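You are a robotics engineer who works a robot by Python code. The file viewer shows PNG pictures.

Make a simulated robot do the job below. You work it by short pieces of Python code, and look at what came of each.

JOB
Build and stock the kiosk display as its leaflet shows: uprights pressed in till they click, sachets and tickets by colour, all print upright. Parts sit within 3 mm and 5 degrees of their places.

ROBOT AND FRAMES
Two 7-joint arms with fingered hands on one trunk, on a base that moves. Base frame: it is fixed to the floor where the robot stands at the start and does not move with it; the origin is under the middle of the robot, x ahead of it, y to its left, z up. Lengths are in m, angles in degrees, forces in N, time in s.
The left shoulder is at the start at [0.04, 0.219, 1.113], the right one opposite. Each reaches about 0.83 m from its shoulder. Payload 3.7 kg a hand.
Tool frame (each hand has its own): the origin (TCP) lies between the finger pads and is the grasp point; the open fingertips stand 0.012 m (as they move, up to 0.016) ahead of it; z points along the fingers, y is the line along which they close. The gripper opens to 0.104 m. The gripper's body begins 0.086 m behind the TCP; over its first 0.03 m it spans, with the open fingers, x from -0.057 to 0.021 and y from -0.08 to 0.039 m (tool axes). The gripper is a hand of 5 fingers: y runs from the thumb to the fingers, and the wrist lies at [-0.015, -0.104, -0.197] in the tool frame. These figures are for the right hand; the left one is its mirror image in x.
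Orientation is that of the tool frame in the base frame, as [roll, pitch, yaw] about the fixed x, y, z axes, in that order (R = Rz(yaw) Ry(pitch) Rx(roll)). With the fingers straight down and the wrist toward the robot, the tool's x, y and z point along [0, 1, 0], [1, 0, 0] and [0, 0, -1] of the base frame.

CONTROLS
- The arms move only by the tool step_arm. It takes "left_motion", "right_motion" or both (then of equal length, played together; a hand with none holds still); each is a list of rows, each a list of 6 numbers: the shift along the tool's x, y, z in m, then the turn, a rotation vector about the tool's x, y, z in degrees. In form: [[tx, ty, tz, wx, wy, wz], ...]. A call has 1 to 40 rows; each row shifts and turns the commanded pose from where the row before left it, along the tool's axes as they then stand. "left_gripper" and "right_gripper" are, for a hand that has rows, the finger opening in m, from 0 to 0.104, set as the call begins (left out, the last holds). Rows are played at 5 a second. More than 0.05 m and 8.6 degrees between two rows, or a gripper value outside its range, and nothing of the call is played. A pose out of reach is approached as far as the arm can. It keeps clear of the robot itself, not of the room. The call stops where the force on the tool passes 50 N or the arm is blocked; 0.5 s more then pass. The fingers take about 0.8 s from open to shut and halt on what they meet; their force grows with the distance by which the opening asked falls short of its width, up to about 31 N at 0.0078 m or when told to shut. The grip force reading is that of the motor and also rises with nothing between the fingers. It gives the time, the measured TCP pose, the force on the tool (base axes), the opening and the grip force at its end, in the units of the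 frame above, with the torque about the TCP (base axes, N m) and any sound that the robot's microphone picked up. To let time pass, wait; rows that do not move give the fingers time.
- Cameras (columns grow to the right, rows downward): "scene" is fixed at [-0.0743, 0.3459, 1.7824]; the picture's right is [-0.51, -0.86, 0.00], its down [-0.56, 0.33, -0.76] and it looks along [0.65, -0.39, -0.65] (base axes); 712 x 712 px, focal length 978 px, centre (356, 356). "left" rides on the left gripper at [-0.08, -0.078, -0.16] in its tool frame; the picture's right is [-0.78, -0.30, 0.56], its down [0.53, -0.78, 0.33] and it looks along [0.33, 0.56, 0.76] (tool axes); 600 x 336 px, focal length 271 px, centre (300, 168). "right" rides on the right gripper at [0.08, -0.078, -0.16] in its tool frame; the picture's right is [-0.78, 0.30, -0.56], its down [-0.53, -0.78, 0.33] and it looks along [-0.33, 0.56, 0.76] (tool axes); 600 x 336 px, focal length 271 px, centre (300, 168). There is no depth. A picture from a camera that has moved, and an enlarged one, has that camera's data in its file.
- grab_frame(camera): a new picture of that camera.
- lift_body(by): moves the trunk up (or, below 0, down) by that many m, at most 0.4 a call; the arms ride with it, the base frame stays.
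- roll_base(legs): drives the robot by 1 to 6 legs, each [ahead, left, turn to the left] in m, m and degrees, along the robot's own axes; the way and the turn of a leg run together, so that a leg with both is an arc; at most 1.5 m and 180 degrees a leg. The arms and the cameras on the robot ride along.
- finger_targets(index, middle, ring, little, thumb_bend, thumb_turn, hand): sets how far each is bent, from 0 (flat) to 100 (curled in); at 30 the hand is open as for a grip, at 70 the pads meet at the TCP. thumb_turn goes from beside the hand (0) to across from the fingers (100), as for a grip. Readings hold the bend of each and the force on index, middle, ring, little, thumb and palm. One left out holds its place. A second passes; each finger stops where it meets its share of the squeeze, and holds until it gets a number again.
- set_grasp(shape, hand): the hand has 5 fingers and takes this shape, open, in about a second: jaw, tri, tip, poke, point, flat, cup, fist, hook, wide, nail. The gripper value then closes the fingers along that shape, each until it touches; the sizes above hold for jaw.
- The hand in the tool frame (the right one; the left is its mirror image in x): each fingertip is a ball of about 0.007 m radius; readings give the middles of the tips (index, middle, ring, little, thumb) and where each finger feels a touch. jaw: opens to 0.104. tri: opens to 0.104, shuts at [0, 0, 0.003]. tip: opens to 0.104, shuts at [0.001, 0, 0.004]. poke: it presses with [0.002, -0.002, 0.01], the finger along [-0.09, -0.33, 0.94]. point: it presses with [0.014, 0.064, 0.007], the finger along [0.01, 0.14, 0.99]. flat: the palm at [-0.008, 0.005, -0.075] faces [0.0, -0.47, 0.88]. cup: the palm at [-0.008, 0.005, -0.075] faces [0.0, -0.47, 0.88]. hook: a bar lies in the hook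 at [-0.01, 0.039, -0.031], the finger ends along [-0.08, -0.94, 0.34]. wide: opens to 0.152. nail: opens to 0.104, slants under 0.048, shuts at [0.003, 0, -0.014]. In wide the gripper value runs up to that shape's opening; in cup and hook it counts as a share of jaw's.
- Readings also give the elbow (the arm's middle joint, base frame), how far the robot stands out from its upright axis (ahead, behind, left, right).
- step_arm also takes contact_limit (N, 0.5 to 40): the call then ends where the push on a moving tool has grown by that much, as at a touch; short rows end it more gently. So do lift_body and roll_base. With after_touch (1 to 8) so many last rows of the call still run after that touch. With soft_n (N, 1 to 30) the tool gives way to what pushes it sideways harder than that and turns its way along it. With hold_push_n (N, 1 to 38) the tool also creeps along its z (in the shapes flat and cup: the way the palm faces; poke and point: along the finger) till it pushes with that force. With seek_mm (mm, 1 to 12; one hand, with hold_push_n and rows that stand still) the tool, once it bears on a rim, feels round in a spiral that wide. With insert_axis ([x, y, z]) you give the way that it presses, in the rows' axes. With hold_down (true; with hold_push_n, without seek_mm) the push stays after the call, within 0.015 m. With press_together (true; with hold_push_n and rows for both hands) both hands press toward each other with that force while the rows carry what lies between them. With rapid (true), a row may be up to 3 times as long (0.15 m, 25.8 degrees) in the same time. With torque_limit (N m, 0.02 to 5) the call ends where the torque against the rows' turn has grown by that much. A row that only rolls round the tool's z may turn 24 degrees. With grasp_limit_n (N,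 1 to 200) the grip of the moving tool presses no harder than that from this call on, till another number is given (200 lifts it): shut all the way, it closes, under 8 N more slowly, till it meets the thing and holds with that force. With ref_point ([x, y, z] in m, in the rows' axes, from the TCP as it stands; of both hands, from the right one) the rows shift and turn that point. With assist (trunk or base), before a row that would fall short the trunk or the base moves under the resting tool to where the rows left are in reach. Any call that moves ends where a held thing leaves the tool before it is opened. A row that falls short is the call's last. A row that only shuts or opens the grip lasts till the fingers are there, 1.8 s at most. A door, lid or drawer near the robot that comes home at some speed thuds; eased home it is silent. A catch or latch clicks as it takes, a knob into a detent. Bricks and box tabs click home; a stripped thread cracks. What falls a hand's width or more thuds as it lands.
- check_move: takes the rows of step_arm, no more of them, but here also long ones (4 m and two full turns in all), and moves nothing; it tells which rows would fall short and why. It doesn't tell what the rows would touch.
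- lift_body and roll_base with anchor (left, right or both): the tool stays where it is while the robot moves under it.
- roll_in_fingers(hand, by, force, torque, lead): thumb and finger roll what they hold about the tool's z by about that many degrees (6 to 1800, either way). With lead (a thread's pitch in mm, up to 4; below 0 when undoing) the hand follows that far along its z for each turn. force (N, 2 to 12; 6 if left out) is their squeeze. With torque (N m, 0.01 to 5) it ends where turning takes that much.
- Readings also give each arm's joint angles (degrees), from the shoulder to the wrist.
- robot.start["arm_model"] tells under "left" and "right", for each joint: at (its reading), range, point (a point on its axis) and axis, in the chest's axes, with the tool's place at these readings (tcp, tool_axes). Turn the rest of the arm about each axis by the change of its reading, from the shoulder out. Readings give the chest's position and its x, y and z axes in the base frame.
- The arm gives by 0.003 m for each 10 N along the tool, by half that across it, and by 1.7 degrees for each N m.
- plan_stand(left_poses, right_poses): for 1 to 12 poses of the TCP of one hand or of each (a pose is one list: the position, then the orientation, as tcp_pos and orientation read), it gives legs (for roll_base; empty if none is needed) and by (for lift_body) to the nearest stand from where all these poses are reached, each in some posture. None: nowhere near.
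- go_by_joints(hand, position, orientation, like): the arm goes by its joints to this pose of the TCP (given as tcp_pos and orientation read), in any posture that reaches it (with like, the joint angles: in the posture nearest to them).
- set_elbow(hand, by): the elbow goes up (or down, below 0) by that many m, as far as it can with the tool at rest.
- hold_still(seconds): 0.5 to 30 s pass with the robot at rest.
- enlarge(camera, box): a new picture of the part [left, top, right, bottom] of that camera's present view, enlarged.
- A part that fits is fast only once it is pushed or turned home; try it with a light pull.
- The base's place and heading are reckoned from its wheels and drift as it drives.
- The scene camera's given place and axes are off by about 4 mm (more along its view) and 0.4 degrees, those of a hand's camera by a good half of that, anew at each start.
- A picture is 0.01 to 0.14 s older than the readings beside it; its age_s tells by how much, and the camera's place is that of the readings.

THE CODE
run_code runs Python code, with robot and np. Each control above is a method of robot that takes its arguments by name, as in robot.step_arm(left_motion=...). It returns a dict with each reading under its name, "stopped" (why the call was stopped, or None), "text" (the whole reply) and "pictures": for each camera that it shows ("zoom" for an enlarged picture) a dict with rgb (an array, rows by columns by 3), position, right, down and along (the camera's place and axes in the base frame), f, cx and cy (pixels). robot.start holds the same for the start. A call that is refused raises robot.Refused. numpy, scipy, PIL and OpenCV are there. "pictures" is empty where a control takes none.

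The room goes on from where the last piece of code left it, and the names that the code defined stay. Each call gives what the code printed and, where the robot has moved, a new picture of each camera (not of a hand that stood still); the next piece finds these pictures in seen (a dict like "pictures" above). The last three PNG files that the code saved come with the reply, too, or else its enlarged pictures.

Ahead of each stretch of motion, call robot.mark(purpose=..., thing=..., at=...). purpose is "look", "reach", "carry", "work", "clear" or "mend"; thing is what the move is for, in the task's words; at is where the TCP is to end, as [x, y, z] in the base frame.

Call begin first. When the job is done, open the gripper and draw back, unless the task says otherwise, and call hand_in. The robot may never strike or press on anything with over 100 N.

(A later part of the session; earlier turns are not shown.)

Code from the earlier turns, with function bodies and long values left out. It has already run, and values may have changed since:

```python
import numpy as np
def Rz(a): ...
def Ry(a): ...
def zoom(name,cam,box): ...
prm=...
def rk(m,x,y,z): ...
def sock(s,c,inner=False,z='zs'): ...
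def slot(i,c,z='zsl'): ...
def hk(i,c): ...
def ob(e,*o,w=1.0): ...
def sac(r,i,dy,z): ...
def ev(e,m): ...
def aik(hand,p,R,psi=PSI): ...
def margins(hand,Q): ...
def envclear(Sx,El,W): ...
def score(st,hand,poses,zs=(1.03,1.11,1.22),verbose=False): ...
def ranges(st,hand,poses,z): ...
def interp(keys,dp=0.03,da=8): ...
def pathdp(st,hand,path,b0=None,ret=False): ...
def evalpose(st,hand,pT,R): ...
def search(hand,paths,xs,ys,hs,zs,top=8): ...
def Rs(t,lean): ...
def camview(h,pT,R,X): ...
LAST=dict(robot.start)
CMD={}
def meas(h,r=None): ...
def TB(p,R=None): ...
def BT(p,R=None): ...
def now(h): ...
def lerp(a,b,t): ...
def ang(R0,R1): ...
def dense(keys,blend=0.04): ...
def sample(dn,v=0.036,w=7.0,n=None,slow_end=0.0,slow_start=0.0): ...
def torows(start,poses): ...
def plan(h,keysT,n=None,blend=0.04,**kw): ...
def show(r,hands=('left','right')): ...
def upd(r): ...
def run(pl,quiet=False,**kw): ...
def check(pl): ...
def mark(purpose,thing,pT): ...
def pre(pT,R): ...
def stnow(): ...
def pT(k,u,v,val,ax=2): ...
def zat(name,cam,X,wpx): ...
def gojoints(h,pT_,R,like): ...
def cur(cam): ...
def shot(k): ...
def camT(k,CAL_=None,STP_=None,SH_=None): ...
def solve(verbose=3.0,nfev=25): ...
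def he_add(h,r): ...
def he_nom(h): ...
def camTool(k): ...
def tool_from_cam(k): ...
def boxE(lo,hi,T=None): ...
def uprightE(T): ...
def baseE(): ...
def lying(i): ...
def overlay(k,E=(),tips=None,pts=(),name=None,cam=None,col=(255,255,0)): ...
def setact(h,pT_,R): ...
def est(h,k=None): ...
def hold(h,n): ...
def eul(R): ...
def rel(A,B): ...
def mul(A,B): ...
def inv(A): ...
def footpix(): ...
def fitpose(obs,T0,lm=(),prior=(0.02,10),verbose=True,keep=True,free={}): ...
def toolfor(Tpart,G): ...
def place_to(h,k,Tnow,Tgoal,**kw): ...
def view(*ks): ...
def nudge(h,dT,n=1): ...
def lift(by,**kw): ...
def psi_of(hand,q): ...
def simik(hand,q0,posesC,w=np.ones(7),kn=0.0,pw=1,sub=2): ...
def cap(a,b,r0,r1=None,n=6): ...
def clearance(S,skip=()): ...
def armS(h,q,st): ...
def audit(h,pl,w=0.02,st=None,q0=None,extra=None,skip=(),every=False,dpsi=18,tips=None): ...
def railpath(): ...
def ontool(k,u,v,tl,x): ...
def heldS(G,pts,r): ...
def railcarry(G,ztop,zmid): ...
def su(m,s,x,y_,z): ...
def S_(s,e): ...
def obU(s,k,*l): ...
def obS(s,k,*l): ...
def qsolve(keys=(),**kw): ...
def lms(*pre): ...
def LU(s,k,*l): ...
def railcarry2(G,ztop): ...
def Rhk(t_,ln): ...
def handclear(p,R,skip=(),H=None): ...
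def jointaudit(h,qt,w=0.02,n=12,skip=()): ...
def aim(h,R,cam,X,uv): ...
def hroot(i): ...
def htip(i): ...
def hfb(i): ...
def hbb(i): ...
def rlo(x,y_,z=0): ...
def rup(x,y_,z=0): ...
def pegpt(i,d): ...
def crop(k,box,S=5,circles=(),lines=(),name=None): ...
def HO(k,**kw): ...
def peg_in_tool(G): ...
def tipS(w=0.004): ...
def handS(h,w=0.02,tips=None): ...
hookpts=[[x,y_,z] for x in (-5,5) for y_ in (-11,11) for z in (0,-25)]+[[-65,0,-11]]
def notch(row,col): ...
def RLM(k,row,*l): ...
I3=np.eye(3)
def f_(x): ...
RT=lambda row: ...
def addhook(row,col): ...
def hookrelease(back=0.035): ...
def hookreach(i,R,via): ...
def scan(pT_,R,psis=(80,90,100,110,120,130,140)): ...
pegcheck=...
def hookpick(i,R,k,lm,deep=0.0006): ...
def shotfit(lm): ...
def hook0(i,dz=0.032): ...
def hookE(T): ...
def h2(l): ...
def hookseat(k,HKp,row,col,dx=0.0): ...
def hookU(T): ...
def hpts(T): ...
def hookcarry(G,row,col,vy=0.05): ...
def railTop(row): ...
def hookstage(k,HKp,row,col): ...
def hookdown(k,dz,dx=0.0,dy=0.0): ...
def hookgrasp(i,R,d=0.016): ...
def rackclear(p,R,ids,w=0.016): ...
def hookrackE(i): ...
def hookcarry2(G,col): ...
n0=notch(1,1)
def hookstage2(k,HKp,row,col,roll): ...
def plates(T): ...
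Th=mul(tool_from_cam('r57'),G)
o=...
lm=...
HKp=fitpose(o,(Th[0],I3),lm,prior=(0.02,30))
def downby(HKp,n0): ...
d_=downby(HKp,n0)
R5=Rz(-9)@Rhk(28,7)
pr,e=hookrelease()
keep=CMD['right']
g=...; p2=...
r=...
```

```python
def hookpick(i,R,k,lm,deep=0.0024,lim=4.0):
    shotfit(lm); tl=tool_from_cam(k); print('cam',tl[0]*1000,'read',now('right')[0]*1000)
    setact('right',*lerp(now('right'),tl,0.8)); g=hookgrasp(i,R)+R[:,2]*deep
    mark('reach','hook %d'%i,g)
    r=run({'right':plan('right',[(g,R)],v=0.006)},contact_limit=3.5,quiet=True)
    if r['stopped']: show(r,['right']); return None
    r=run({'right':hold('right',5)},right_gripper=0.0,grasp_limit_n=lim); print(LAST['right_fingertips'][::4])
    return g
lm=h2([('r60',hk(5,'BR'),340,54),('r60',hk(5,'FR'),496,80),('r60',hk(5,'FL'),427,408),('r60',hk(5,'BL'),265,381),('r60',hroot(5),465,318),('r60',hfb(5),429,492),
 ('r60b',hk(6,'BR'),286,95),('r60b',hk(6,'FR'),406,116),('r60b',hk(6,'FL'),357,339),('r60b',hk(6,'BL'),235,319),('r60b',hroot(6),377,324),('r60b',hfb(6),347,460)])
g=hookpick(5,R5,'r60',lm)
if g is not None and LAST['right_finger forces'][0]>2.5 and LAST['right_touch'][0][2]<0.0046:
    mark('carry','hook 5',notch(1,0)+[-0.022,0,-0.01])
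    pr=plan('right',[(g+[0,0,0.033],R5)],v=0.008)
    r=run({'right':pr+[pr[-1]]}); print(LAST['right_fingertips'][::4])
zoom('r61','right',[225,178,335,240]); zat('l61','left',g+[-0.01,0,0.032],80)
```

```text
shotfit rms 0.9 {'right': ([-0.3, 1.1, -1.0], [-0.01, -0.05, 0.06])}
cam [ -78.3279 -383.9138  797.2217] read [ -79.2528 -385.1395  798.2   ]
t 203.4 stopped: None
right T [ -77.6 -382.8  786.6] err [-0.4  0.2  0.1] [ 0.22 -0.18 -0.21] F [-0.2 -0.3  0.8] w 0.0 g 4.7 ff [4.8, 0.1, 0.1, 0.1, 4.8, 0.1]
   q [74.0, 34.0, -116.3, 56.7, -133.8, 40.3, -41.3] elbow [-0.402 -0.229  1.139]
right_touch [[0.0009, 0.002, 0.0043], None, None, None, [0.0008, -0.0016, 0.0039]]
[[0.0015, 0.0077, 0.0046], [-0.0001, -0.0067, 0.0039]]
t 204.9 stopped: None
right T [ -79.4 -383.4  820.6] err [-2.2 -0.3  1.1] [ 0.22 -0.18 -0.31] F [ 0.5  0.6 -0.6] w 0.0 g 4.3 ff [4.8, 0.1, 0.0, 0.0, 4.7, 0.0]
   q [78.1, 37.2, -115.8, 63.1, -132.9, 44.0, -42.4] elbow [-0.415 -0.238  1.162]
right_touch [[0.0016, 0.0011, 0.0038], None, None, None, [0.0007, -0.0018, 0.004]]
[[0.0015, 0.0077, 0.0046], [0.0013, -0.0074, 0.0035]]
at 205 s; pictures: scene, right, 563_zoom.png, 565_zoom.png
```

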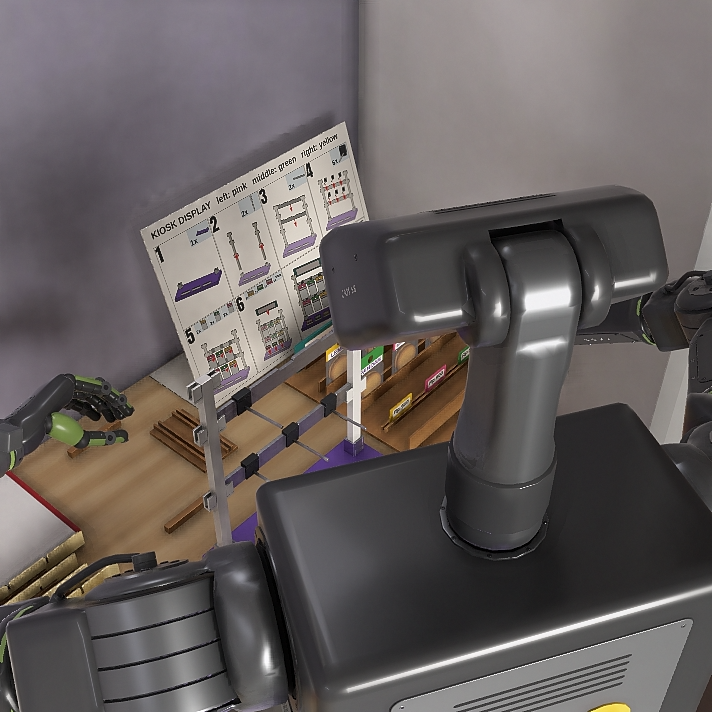

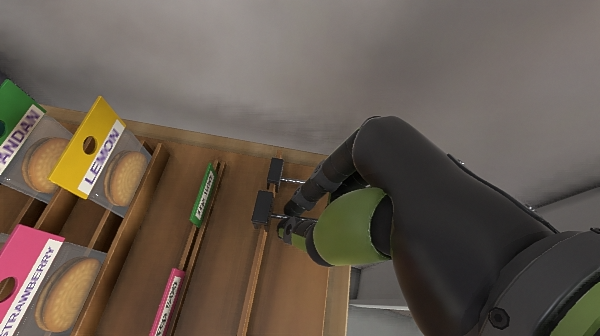

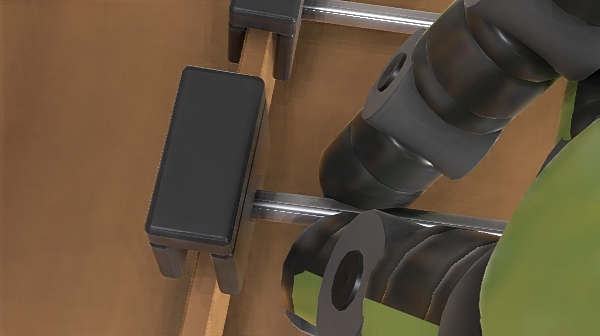

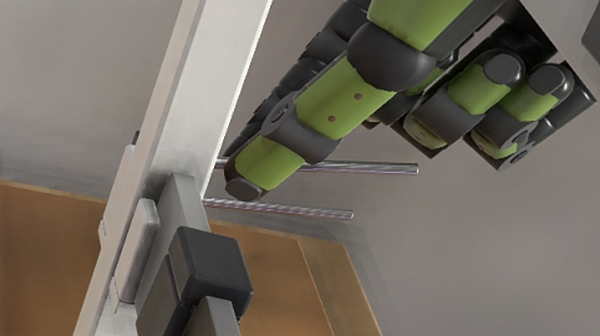

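```python
o=HO('r61',BR=(184,65),FR=(267,77),FL=(228,243),BL=(144,229),fb=(239,295),bb=(163,276),root=(254,205))+HO('l61',tip=(417,170))
lm=[('l61',htip(6),352,216),('r61',hfb(6),290,81),('r61',hroot(6),303,10),('r61',hk(6,'BL'),230,7),('r61',hk(6,'FL'),296,19)]
HKp=fitpose(o,hook0(5),lm,prior=(0.002,10))
tl=tool_from_cam('r61'); G=rel(tl,HKp); print(peg_in_tool(G))
setact('right',*lerp(now('right'),tl,0.7))
def hookcarry2(G,col):
    hov=toolfor((notch(1,col)+[-0.0005,0,0.031],np.eye(3)),G); s=BT(*CMD['right'])
    v1=(np.array([-0.072,-0.21,0.98]),lerp(s,hov,0.5)[1],0.07)
    v2=(hov[0]+[-0.042,-0.012,0.004],hov[1],0.035)
    return plan('right',[v1,v2,hov],slow_end=0.05,v=0.032,slow_start=0.03),hov
pr,hov=hookcarry2(G,0); audit('right',pr,w=0.002,extra=heldS(G,hookpts,0.0005),skip=('rack',),dpsi=10); ok=check({'right':pr}); print(eul(hov[1]@R5.T))
if ok and np.abs(eul(HKp[1])).max()<8:
    mark('carry','hook 5',hov[0])
    r=run({'right':pr+[pr[-1]]})
    n0=notch(1,0); c0=n0+[0,0,0.014]
    zat('r62','right',c0+[-0.005,0,0.004],110); zat('l62','left',c0+[-0.002,0,0],120)
    Th=mul(tool_from_cam('r62'),G); print(Th[0],eul(Th[1]))
    for k in ('r62','l62'): crop(k,(0,0,600,336),2,lines=hookE(Th)+railTop(1))
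```

```text
fit p [ -55.  -384.1  834.7] eul [ 0.68  2.41 -0.18] rms 1.6 sd [0.2  0.31 0.71] [0.45 0.42 0.44] {}
(np.float64(0.015110963146891544), array([ 0.001 ,  0.0017, -0.0009]))
audit: joint margin (13, 14) end q [  98    7 -101  101 -118  100   -8] psi 114 {'held/railUp': (4, 17), 'hand/railUp': (14, 18), 'arm/door': (29, 5), 'held/upR': (34, 12), 'hand/hk1+1': (47, 18), 'hand/table': (48, 0)}
{'right': 19} every row is in reach
[-0.52 -2.51  0.05]
t 209.1 stopped: None
right T [ -22.6    3.9 1039.4] err [-0.   3.1 -1.1] [-0.15  0.38 -0.1 ] F [ 0.5 -0.9 -0.3] w 0.0 g 3.3 ff [4.7, 0.0, 0.0, 0.0, 4.7, 0.0]
   q [100.1, 7.5, -101.6, 102.0, -117.0, 100.3, -8.1] elbow [-0.28  -0.136  1.274]
right_touch [[0.0007, 0.0014, 0.004], None, None, None, [0.0009, -0.0024, 0.0037]]
[-0.0006  0.0029  1.0543] [-0.08  0.25 -0.03]
at 209 s; pictures: scene, right, c_r62.png, c_l62.png
```

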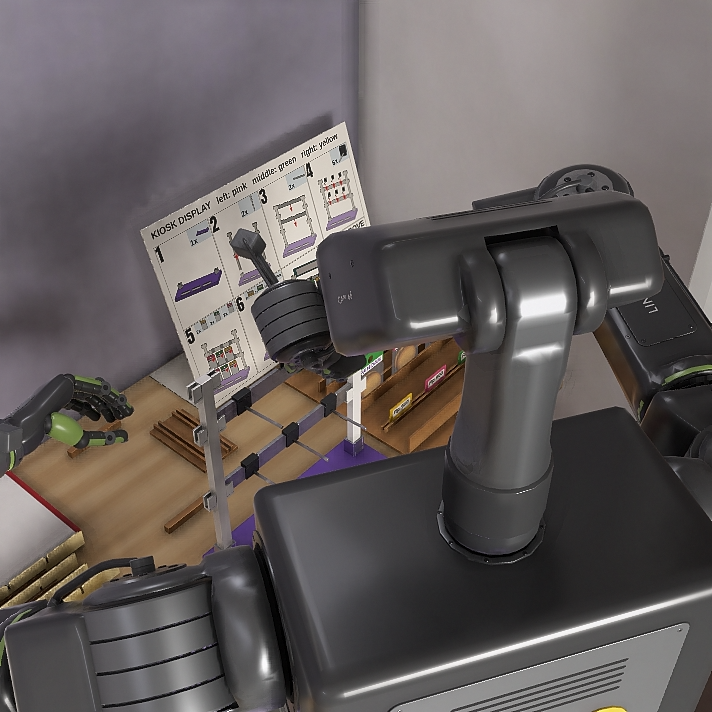

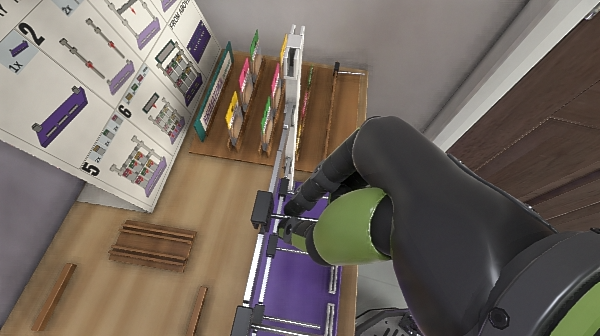

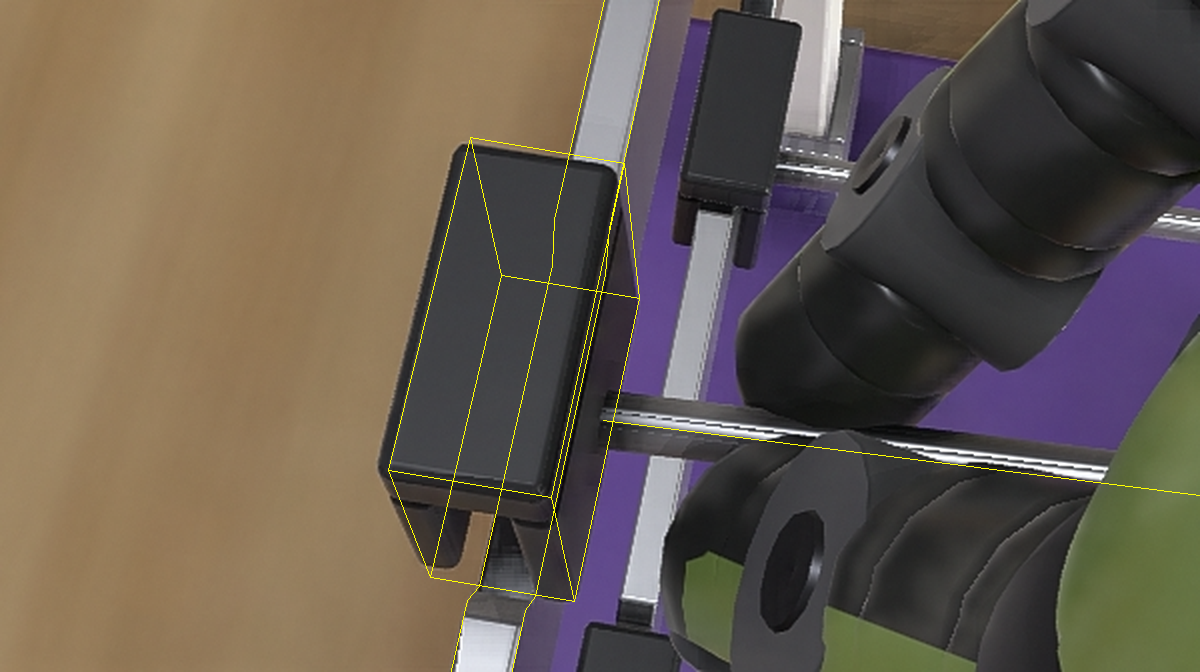

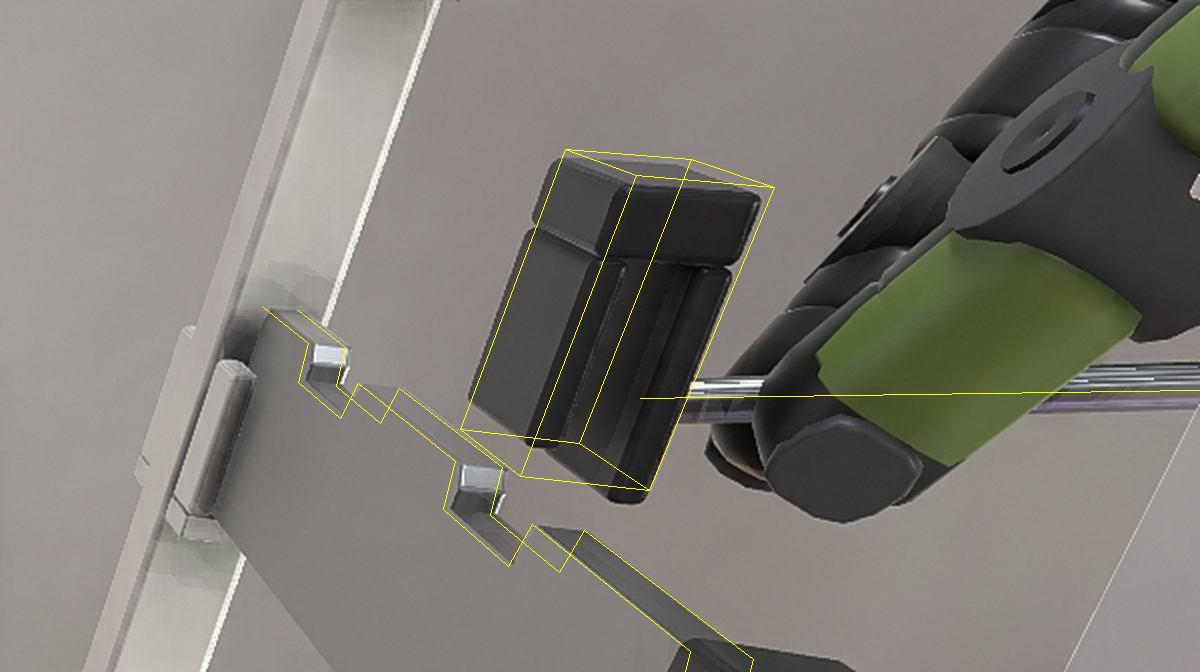

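```python
o=h2(HO('r62',BR=(458,142),FR=(618,168),FL=(544,494),BL=(377,466),fb=(574,603),bb=(424,566),fbr=(640,299),root=(604,422))+HO('l62',BR=(555,156),FR=(683,163),FL=(763,193),BL=(624,181),bbr=(467,397),bb=(523,444),fb=(645,506)))
lm=h2(RLM('r62',1,(2,14,462,618),(-2,14,518,626))+RLM('l62',1,(2,14,537,526),(-2,14,585,531),(2,-14,462,464),(-2,-14,505,467),(2,-86,314,345),(-2,-86,349,347),(2,-115,270,309)))
HKp=fitpose(o,Th,lm); plates(HKp)
pl,G=hookstage('r62',HKp,1,0)
mark('carry','hook 5',BT(pl[-1][0])+[0,0,-0.016])
r=run({'right':pl},contact_limit=3.5)
zat('r63','right',n0+[-0.005,0,0.006],110); zat('l63','left',n0+[0,0,0.006],110)
Th=mul(tool_from_cam('r63'),G); print(Th[0],eul(Th[1]))
for k in ('r63','l63'): crop(k,(0,0,600,336),2)
```

```text
fit p [   0.     1.6 1053.5] eul [-0.24  1.4  -0.25] rms 1.3 sd [0.13 0.18 0.15] [0.3  0.29 0.31] {}
    ('l62', '-hd,hw,-hf', 322.5, 253.0) [-0.7 -4.3]
-2.4,-hw,-hf [  -3.    -9.3 1028.6] | -2.4,hw,-hf [  -2.9   12.3 1028.5] | 2.4,-hw,-hb [   1.9   -9.3 1032.1] | 2.4,hw,-hb [   2.    12.3 1032. ] | 
t 210.5 stopped: None
right T [ -22.     0.9 1028.4] err [ 0.  0. -0.] [-0.   -0.02 -0.  ] F [-1.   0.7  0.9] w 0.0 g 3.8 ff [4.7, 0.0, 0.0, 0.0, 4.7, 0.0]
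   q [99.0, 8.1, -102.8, 102.9, -119.4, 98.9, -6.6] elbow [-0.283 -0.141  1.266]
right_touch [[0.0014, 0.0015, 0.0035], None, None, None, [0.0003, -0.0017, 0.0037]]
[-0.      0.0002  1.0435] [-0.07  0.13  0.07]
at 211 s; pictures: scene, right, c_r63.png, c_l63.png
```

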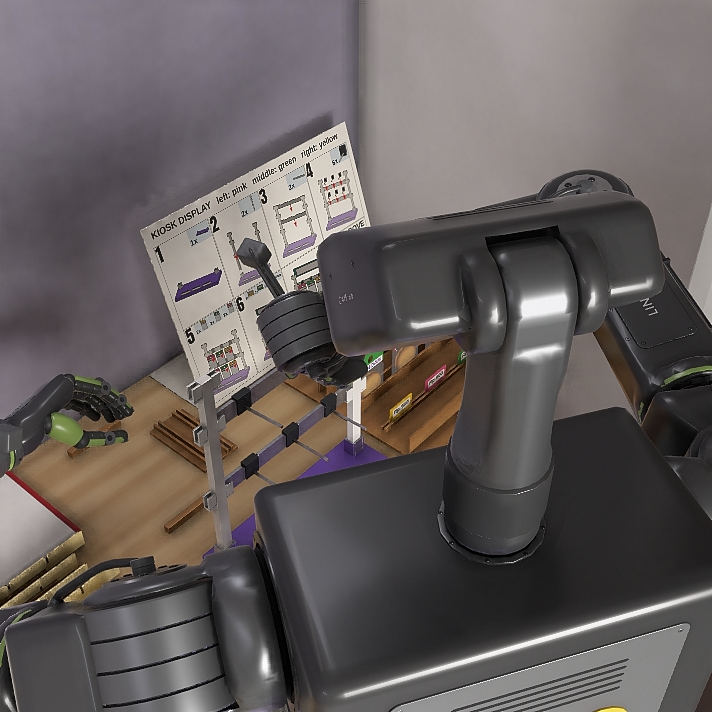

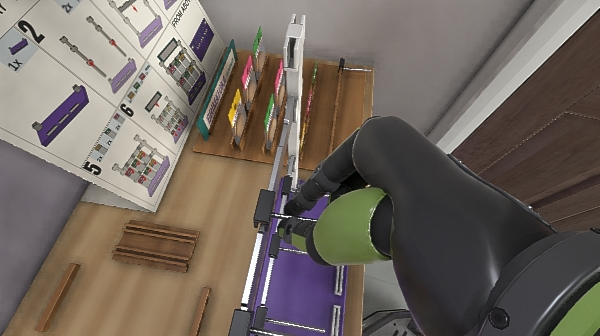

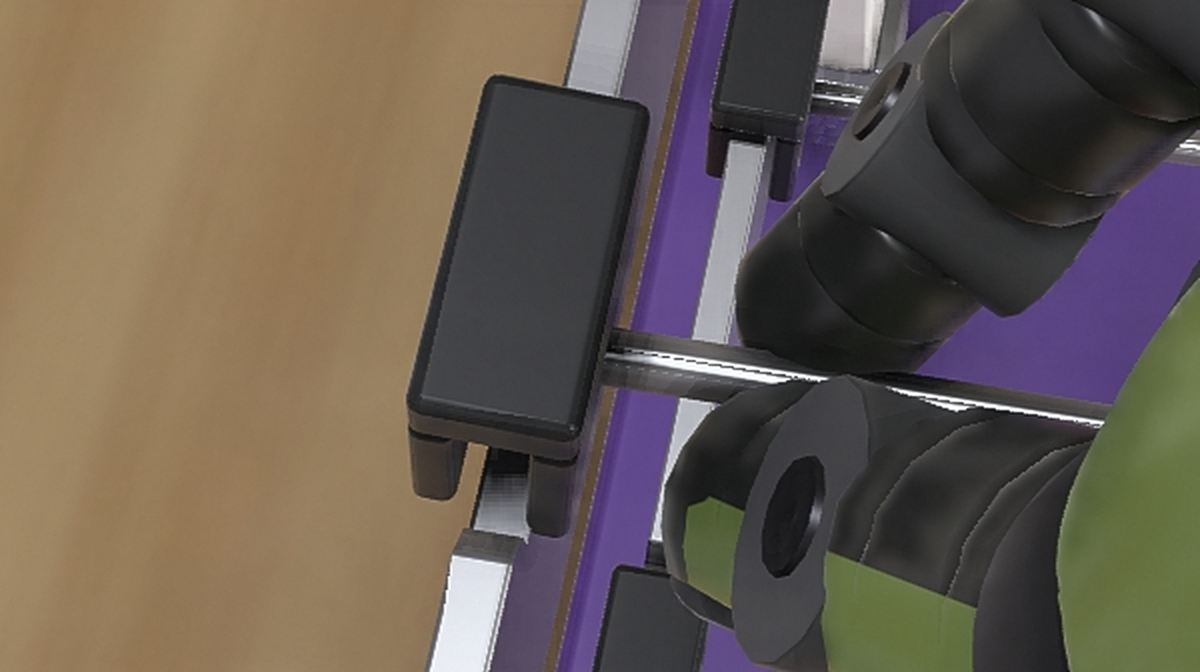

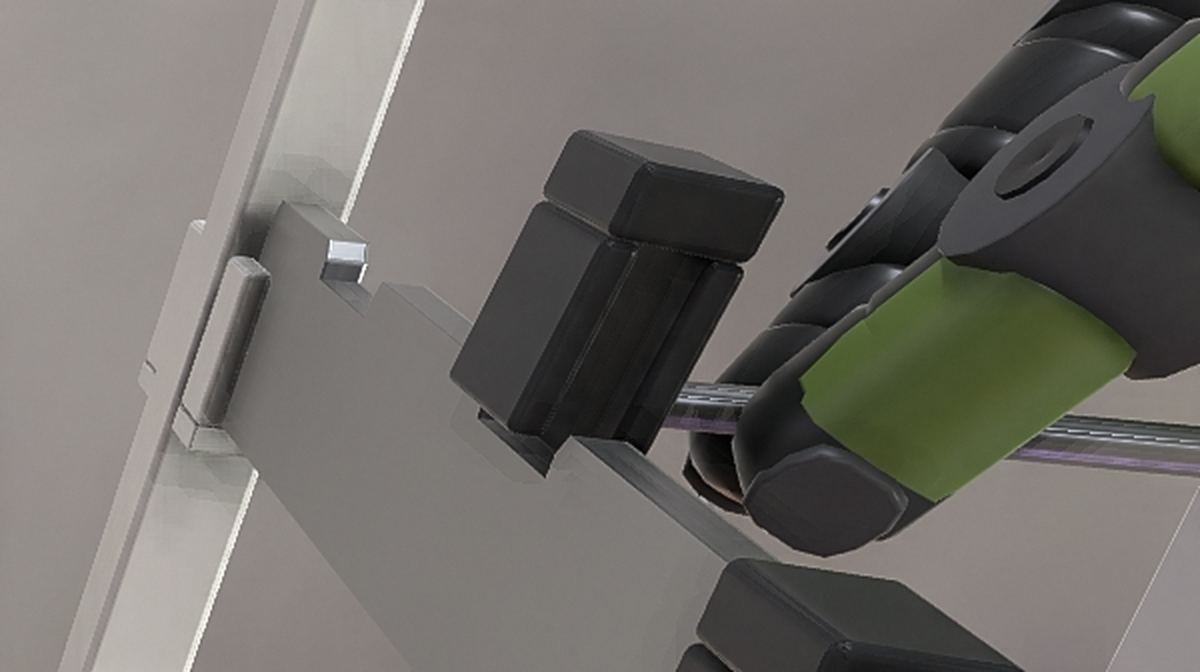

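```python
o=h2(HO('r63',BR=(490,73),FR=(651,103),FL=(576,437),BL=(406,406),fb=(567,538),bb=(412,497),root=(606,357))+HO('l63',BR=(577,128),FR=(706,153),FL=(787,190),BL=(643,161),bbr=(449,376),bb=(507,429)))
lm=h2(RLM('r63',1,(2,14,452,556),(-2,14,511,565))+RLM('l63',1,(2,14,570,436),(-2,14,625,443),(2,-86,330,240),(-2,-86,367,243),(2,-115,283,201),(2,-58,382,283)))
HKp=fitpose(o,Th,lm); plates(HKp); print(n0)
for k in ('r63','l63'): crop(k,(0,0,600,336),2,lines=hookU(HKp)+railTop(1))
```

```text
fit p [  -1.8   -0.4 1045.7] eul [-0.1  -5.75 -0.39] rms 1.1 sd [0.12 0.17 0.15] [0.32 0.33 0.32] {}
-2.4,-hw,-hf [  -1.8  -11.3 1020.5] | -2.4,hw,-hf [  -1.6   10.3 1020.5] | 2.4,-hw,-hb [   2.6  -11.3 1024.6] | 2.4,hw,-hb [   2.8   10.3 1024.6] | 
[ 0.     -0.0002  1.0254]
at 211 s; pictures: c_r63.png, c_l63.png
```

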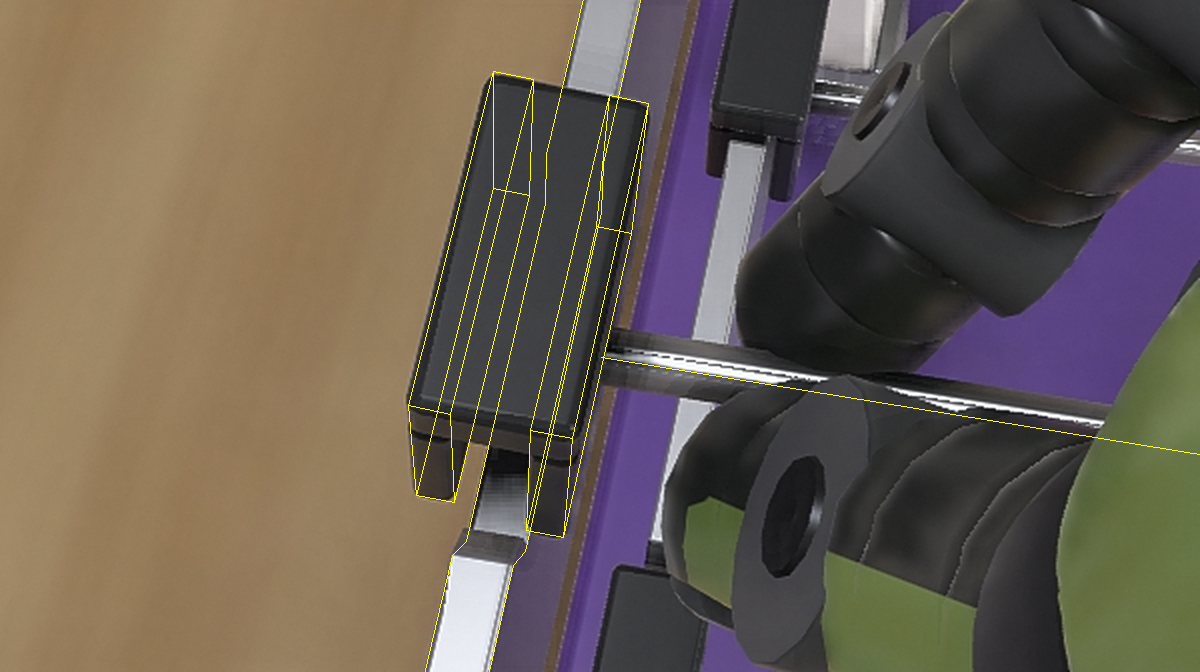

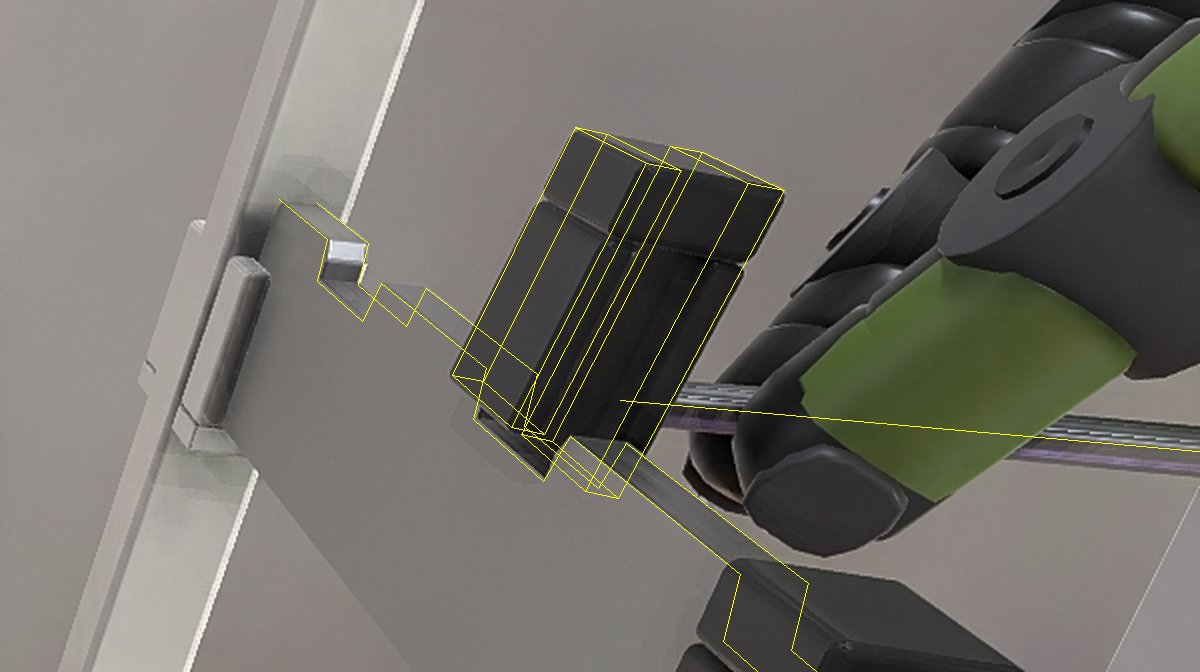

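```python
tl=tool_from_cam('r63'); setact('right',*tl); G=rel(tl,HKp)
def bytip(x,z,th,y=0.0):
    R=Ry(-th); return TB(*toolfor((np.array([x/1000,n0[1]+y/1000,z/1000])-R@np.array([-0.0024,0,-0.025]),R),G))
pl=[bytip(-2.6,1021.0,4.5),bytip(-3.3,1020.8,2.5),bytip(-3.3,1019.6,1.0),bytip(-2.9,1018.9,0.8),bytip(-2.2,1018.8,0.8)]
mark('mend','hook 5',BT(pl[-1][0]))
r=run({'right':pl},contact_limit=3.5)
zat('r64','right',n0+[-0.005,0,0.006],110); zat('l64','left',n0+[0,0,0.006],110)
Th=mul(tool_from_cam('r64'),G); print(Th[0],eul(Th[1]))
for k in ('r64','l64'): crop(k,(0,0,600,336),2)
```

```text
t 211.9 stopped: None
right T [ -21.7    0.8 1028. ] err [0.2 0.1 0.2] [ 0.21 -0.3   0.01] F [-1.   0.5  0.2] w 0.0 g 4.2 ff [4.8, 0.1, 0.1, 0.1, 4.8, 0.0]
   q [99.3, 7.2, -101.9, 99.5, -115.4, 99.4, -11.6] elbow [-0.283 -0.133  1.266]
right_touch [[0.0011, 0.0027, 0.0037], None, None, None, [0.0009, -0.0021, 0.0045]]
[0.0003 0.0001 1.0433] [ 0.26 -1.1   0.02]
at 212 s; pictures: scene, right, c_r64.png, c_l64.png
```

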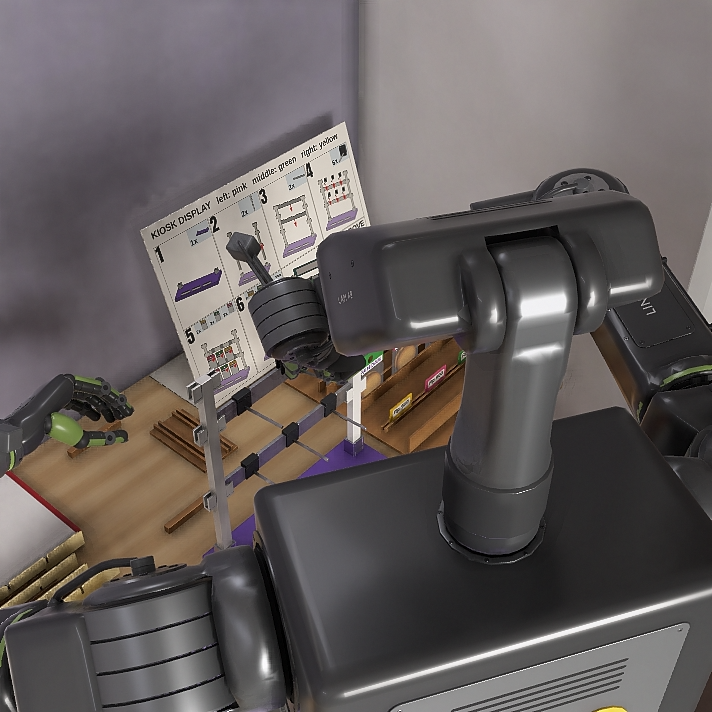

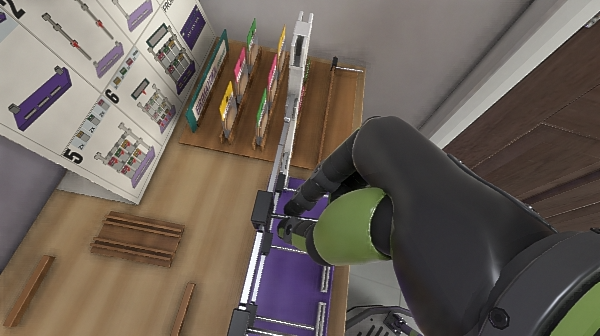

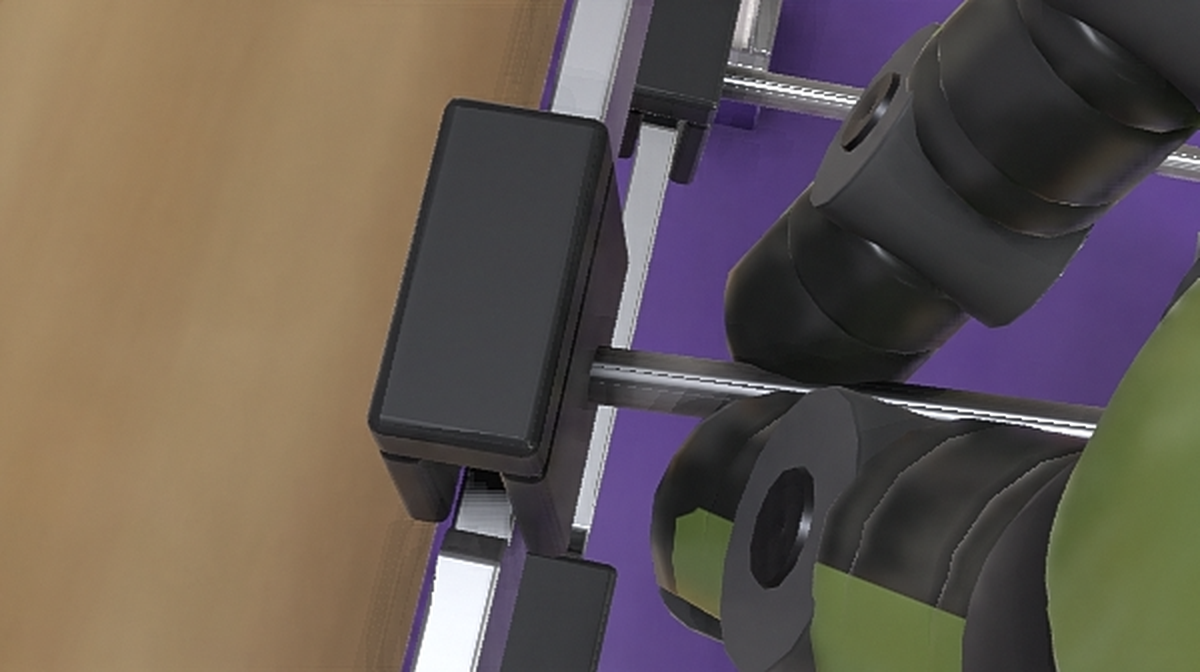

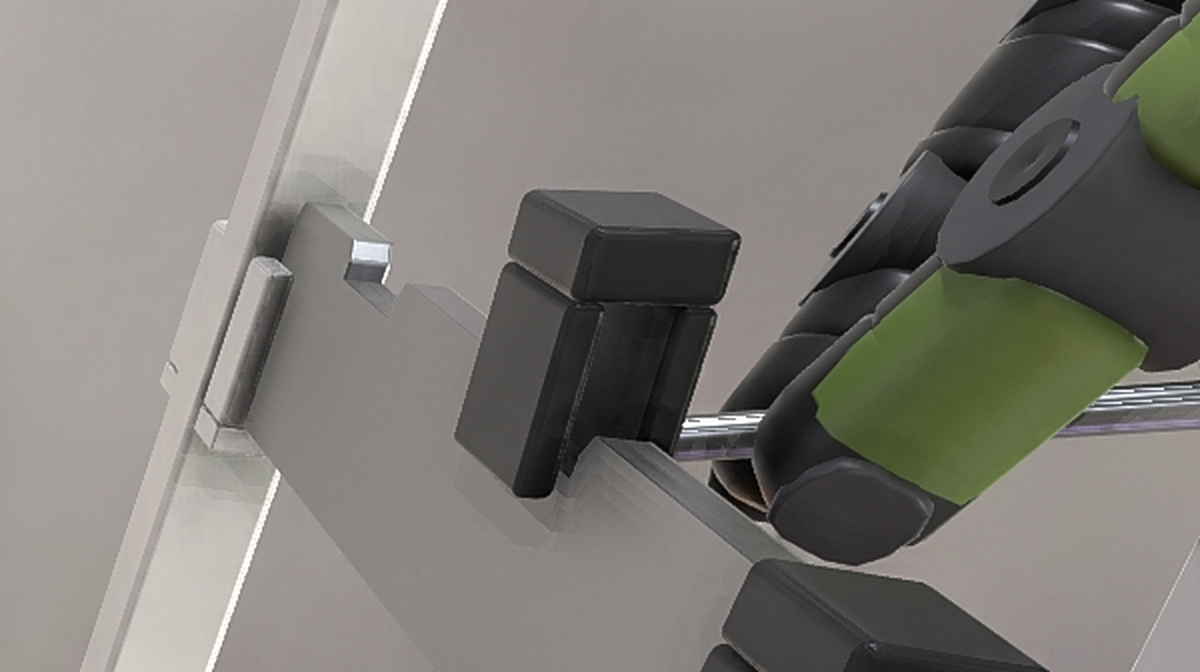

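```python
o=h2(HO('r64',BR=(449,97),FR=(607,122),FL=(536,453),BL=(367,424),bb=(410,519),fbr=(629,260),root=(593,375))+HO('l64',BR=(528,189),FR=(658,193),FL=(743,233),BL=(595,226),bbr=(454,436),bb=(513,495)))
lm=h2(RLM('r64',1,(2,14,438,556),(-2,14,497,565))+RLM('l64',1,(2,14,597,436),(-2,14,650,443),(2,-86,355,239),(-2,-86,392,242),(2,-115,307,201),(2,-58,405,284)))
HKp=fitpose(o,Th,lm); plates(HKp)
def hookdown2(k,HKp,n0):
    tl=tool_from_cam(k); setact('right',*tl); G=rel(tl,HKp); z0=HKp[0][2]-n0[2]
    out=[]
    for f,a in ((0.08,0.35),(0.28,0.7),(0.56,0.9),(0.83,1),(1.0,1)):
        T=lerp(HKp,(n0+[0.0001,0,z0],I3),a); out.append(TB(*toolfor((T[0]+[0,0,-(z0-0.0021)*f],T[1]),G)))
    return out
if abs(HKp[0][1]-n0[1])<0.003:
    pl=hookdown2('r64',HKp,n0); mark('carry','hook 5',BT(pl[-1][0]))
    r=run({'right':pl},contact_limit=3.5)
    zat('r65','right',n0+[-0.008,0,-0.004],100); zat('l65','left',n0+[0,0,-0.004],110)
```

```text
fit p [   1.7   -0.3 1041.1] eul [0.27 4.38 0.45] rms 1.1 sd [0.12 0.17 0.16] [0.31 0.32 0.31] {}
-2.4,-hw,-hf [  -2.5  -11.  1016.2] | -2.4,hw,-hf [  -2.7   10.6 1016.3] | 2.4,-hw,-hb [   2.5  -11.  1019.5] | 2.4,hw,-hb [   2.4   10.6 1019.6] | 
t 213.4 stopped: None
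right T [ -22.9    1.3 1013.7] err [-0.6  0.5  1.7] [-0.05  0.35 -0.02] F [-0.2 -0.3 -0.8] w 0.0 g 4.0 ff [4.7, 0.0, 0.1, 0.0, 4.6, 0.1]
   q [97.5, 7.6, -104.1, 102.3, -120.4, 98.0, -6.3] elbow [-0.282 -0.137  1.258]
right_touch [[0.0006, 0.0016, 0.0042], None, None, None, [0.0013, -0.0018, 0.0041]]
at 213 s; pictures: scene, right, 588_zoom.png, 590_zoom.png
```

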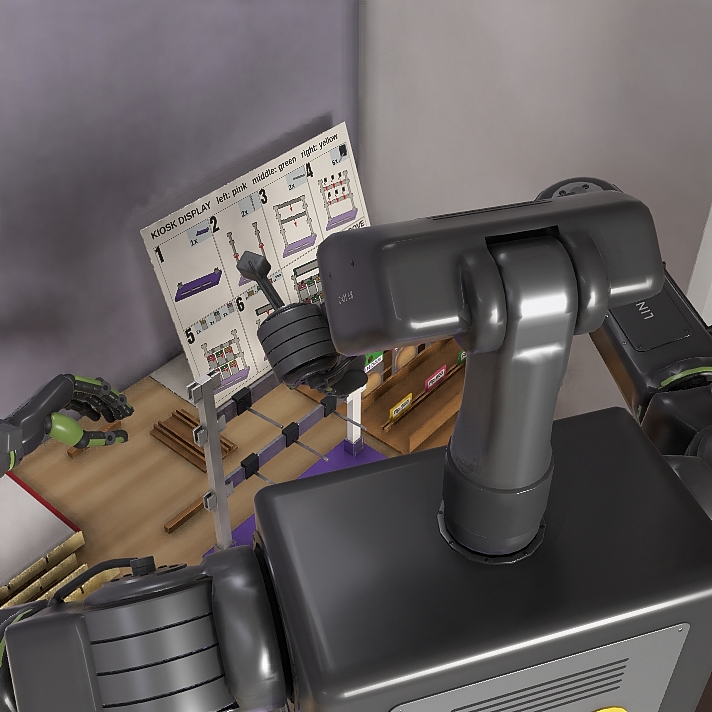

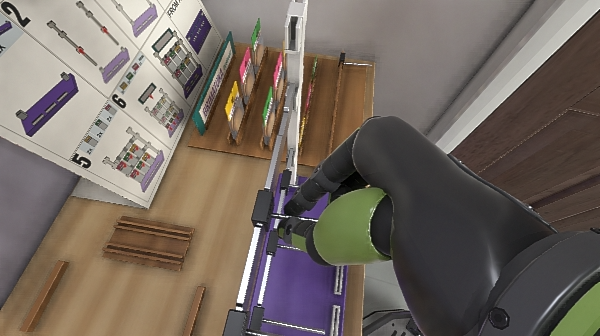

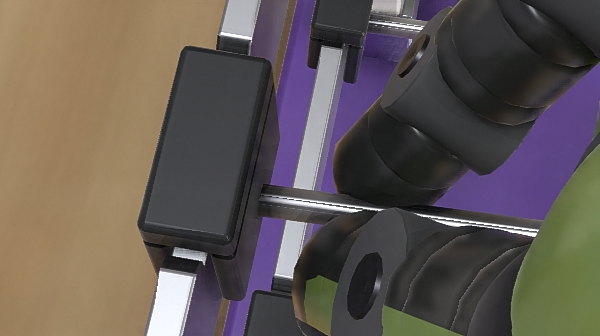

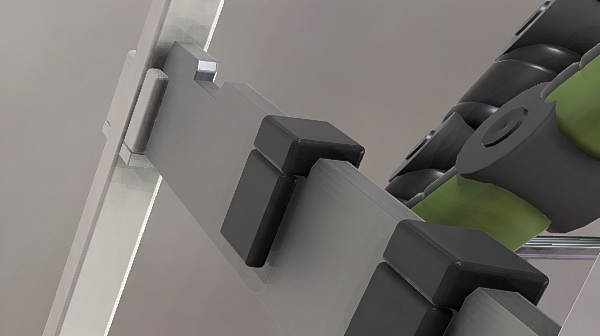

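```python
addhook(1,0)
R6=Rz(-9)@Rhk(25,0)
setact('right',*lerp(now('right'),tool_from_cam('r65'),0.7))
pr,e=hookrelease(); audit('right',pr,w=0.016,skip=('pg1+0',),dpsi=10)
keep=CMD['right']; CMD['right']=pr[-1]
p2,g=hookreach(6,R6,[(np.array([-0.068,-0.05,1.03]),lerp((e[0],e[1]),(e[0],R6),0.2)[1],0.03),(np.array([-0.07,-0.38,0.86]),R6,0.06)])
CMD['right']=keep
audit('right',pr+p2,w=0.016,skip=('rack','pg1+0'),dpsi=10); ok=check({'right':pr+p2}); print(rackclear(g,R6,(6,)),handclear(g,R6,skip=('rack','table'),H=handS('right',0.016)))
```

```text
audit: joint margin (15, 4) end q [ 101   10 -102  107 -116   99   -5] psi 116 {'hand/hk1+0': (7, 0), 'hand/railUp': (8, 0), 'hand/hk1+1': (34, 0), 'hand/pg1+1': (35, 0), 'hand/upL': (62, 0), 'hand/upR': (71, 0)}
audit: joint margin (15, 4) end q [  74   30 -119   45 -129   39  -49] psi 118 {'hand/hk1+0': (7, 0), 'hand/railUp': (8, 0), 'hand/wall': (23, 21), 'hand/table': (25, 23), 'hand/hk1+1': (34, 0), 'hand/pg1+1': (35, 0)}
{'right': 24} every row is in reach
{'peg6': np.float64(4.9), 'clip6': np.float64(7.4), 'low': np.float64(778.6)} ('wall', 23)
at 213 s; pictures: scene
```

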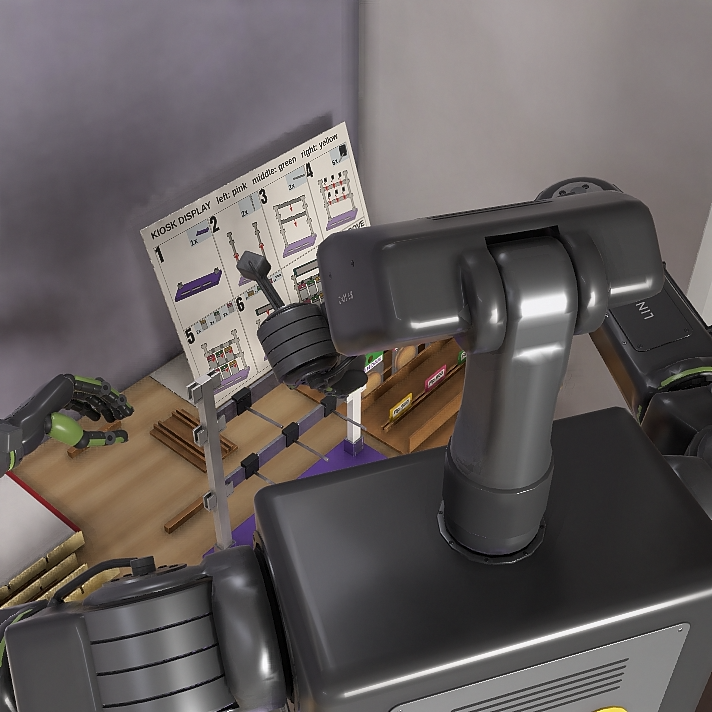

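```python
mark('clear','hook 5',e[0])
r=run({'right':pr},right_gripper=0.016,quiet=True); print(r['stopped'])
zat('l66','left',n0+[0,0,-0.004],110)
if not r['stopped']:
    mark('reach','hook 6',g)
    r=run({'right':p2+[p2[-1]]})
    zat('r67','right',g+[0.008,0,0],110); zat('r67b','right',[0.0,-0.4,0.79],130); zat('l67','left',g+[-0.01,0,0],70)
    pegcheck('r67',6); pegcheck('l67',6)
    crop('r67b',(0,0,600,336),2,lines=[(ev('rk(m,tx,ty-2*tp-tw,tz)',prm),ev('rk(m,tx,ty-2*tp+tw,tz)',prm))])
```

```text
None
t 220.0 stopped: None
right T [ -78.8 -428.7  800.2] err [-0.7 -0.8  0.3] [-0.27  0.04 -0.08] F [-0.4  0.3  0. ] w 0.0137 g 0.0 ff [0.1, 0.0, 0.1, 0.1, 0.0, 0.0]
   q [75.4, 30.5, -119.9, 47.5, -131.3, 40.1, -47.8] elbow [-0.385 -0.221  1.142]
at 220 s; pictures: scene, right, c_r67.png, c_l67.png, c_r67b.png
```

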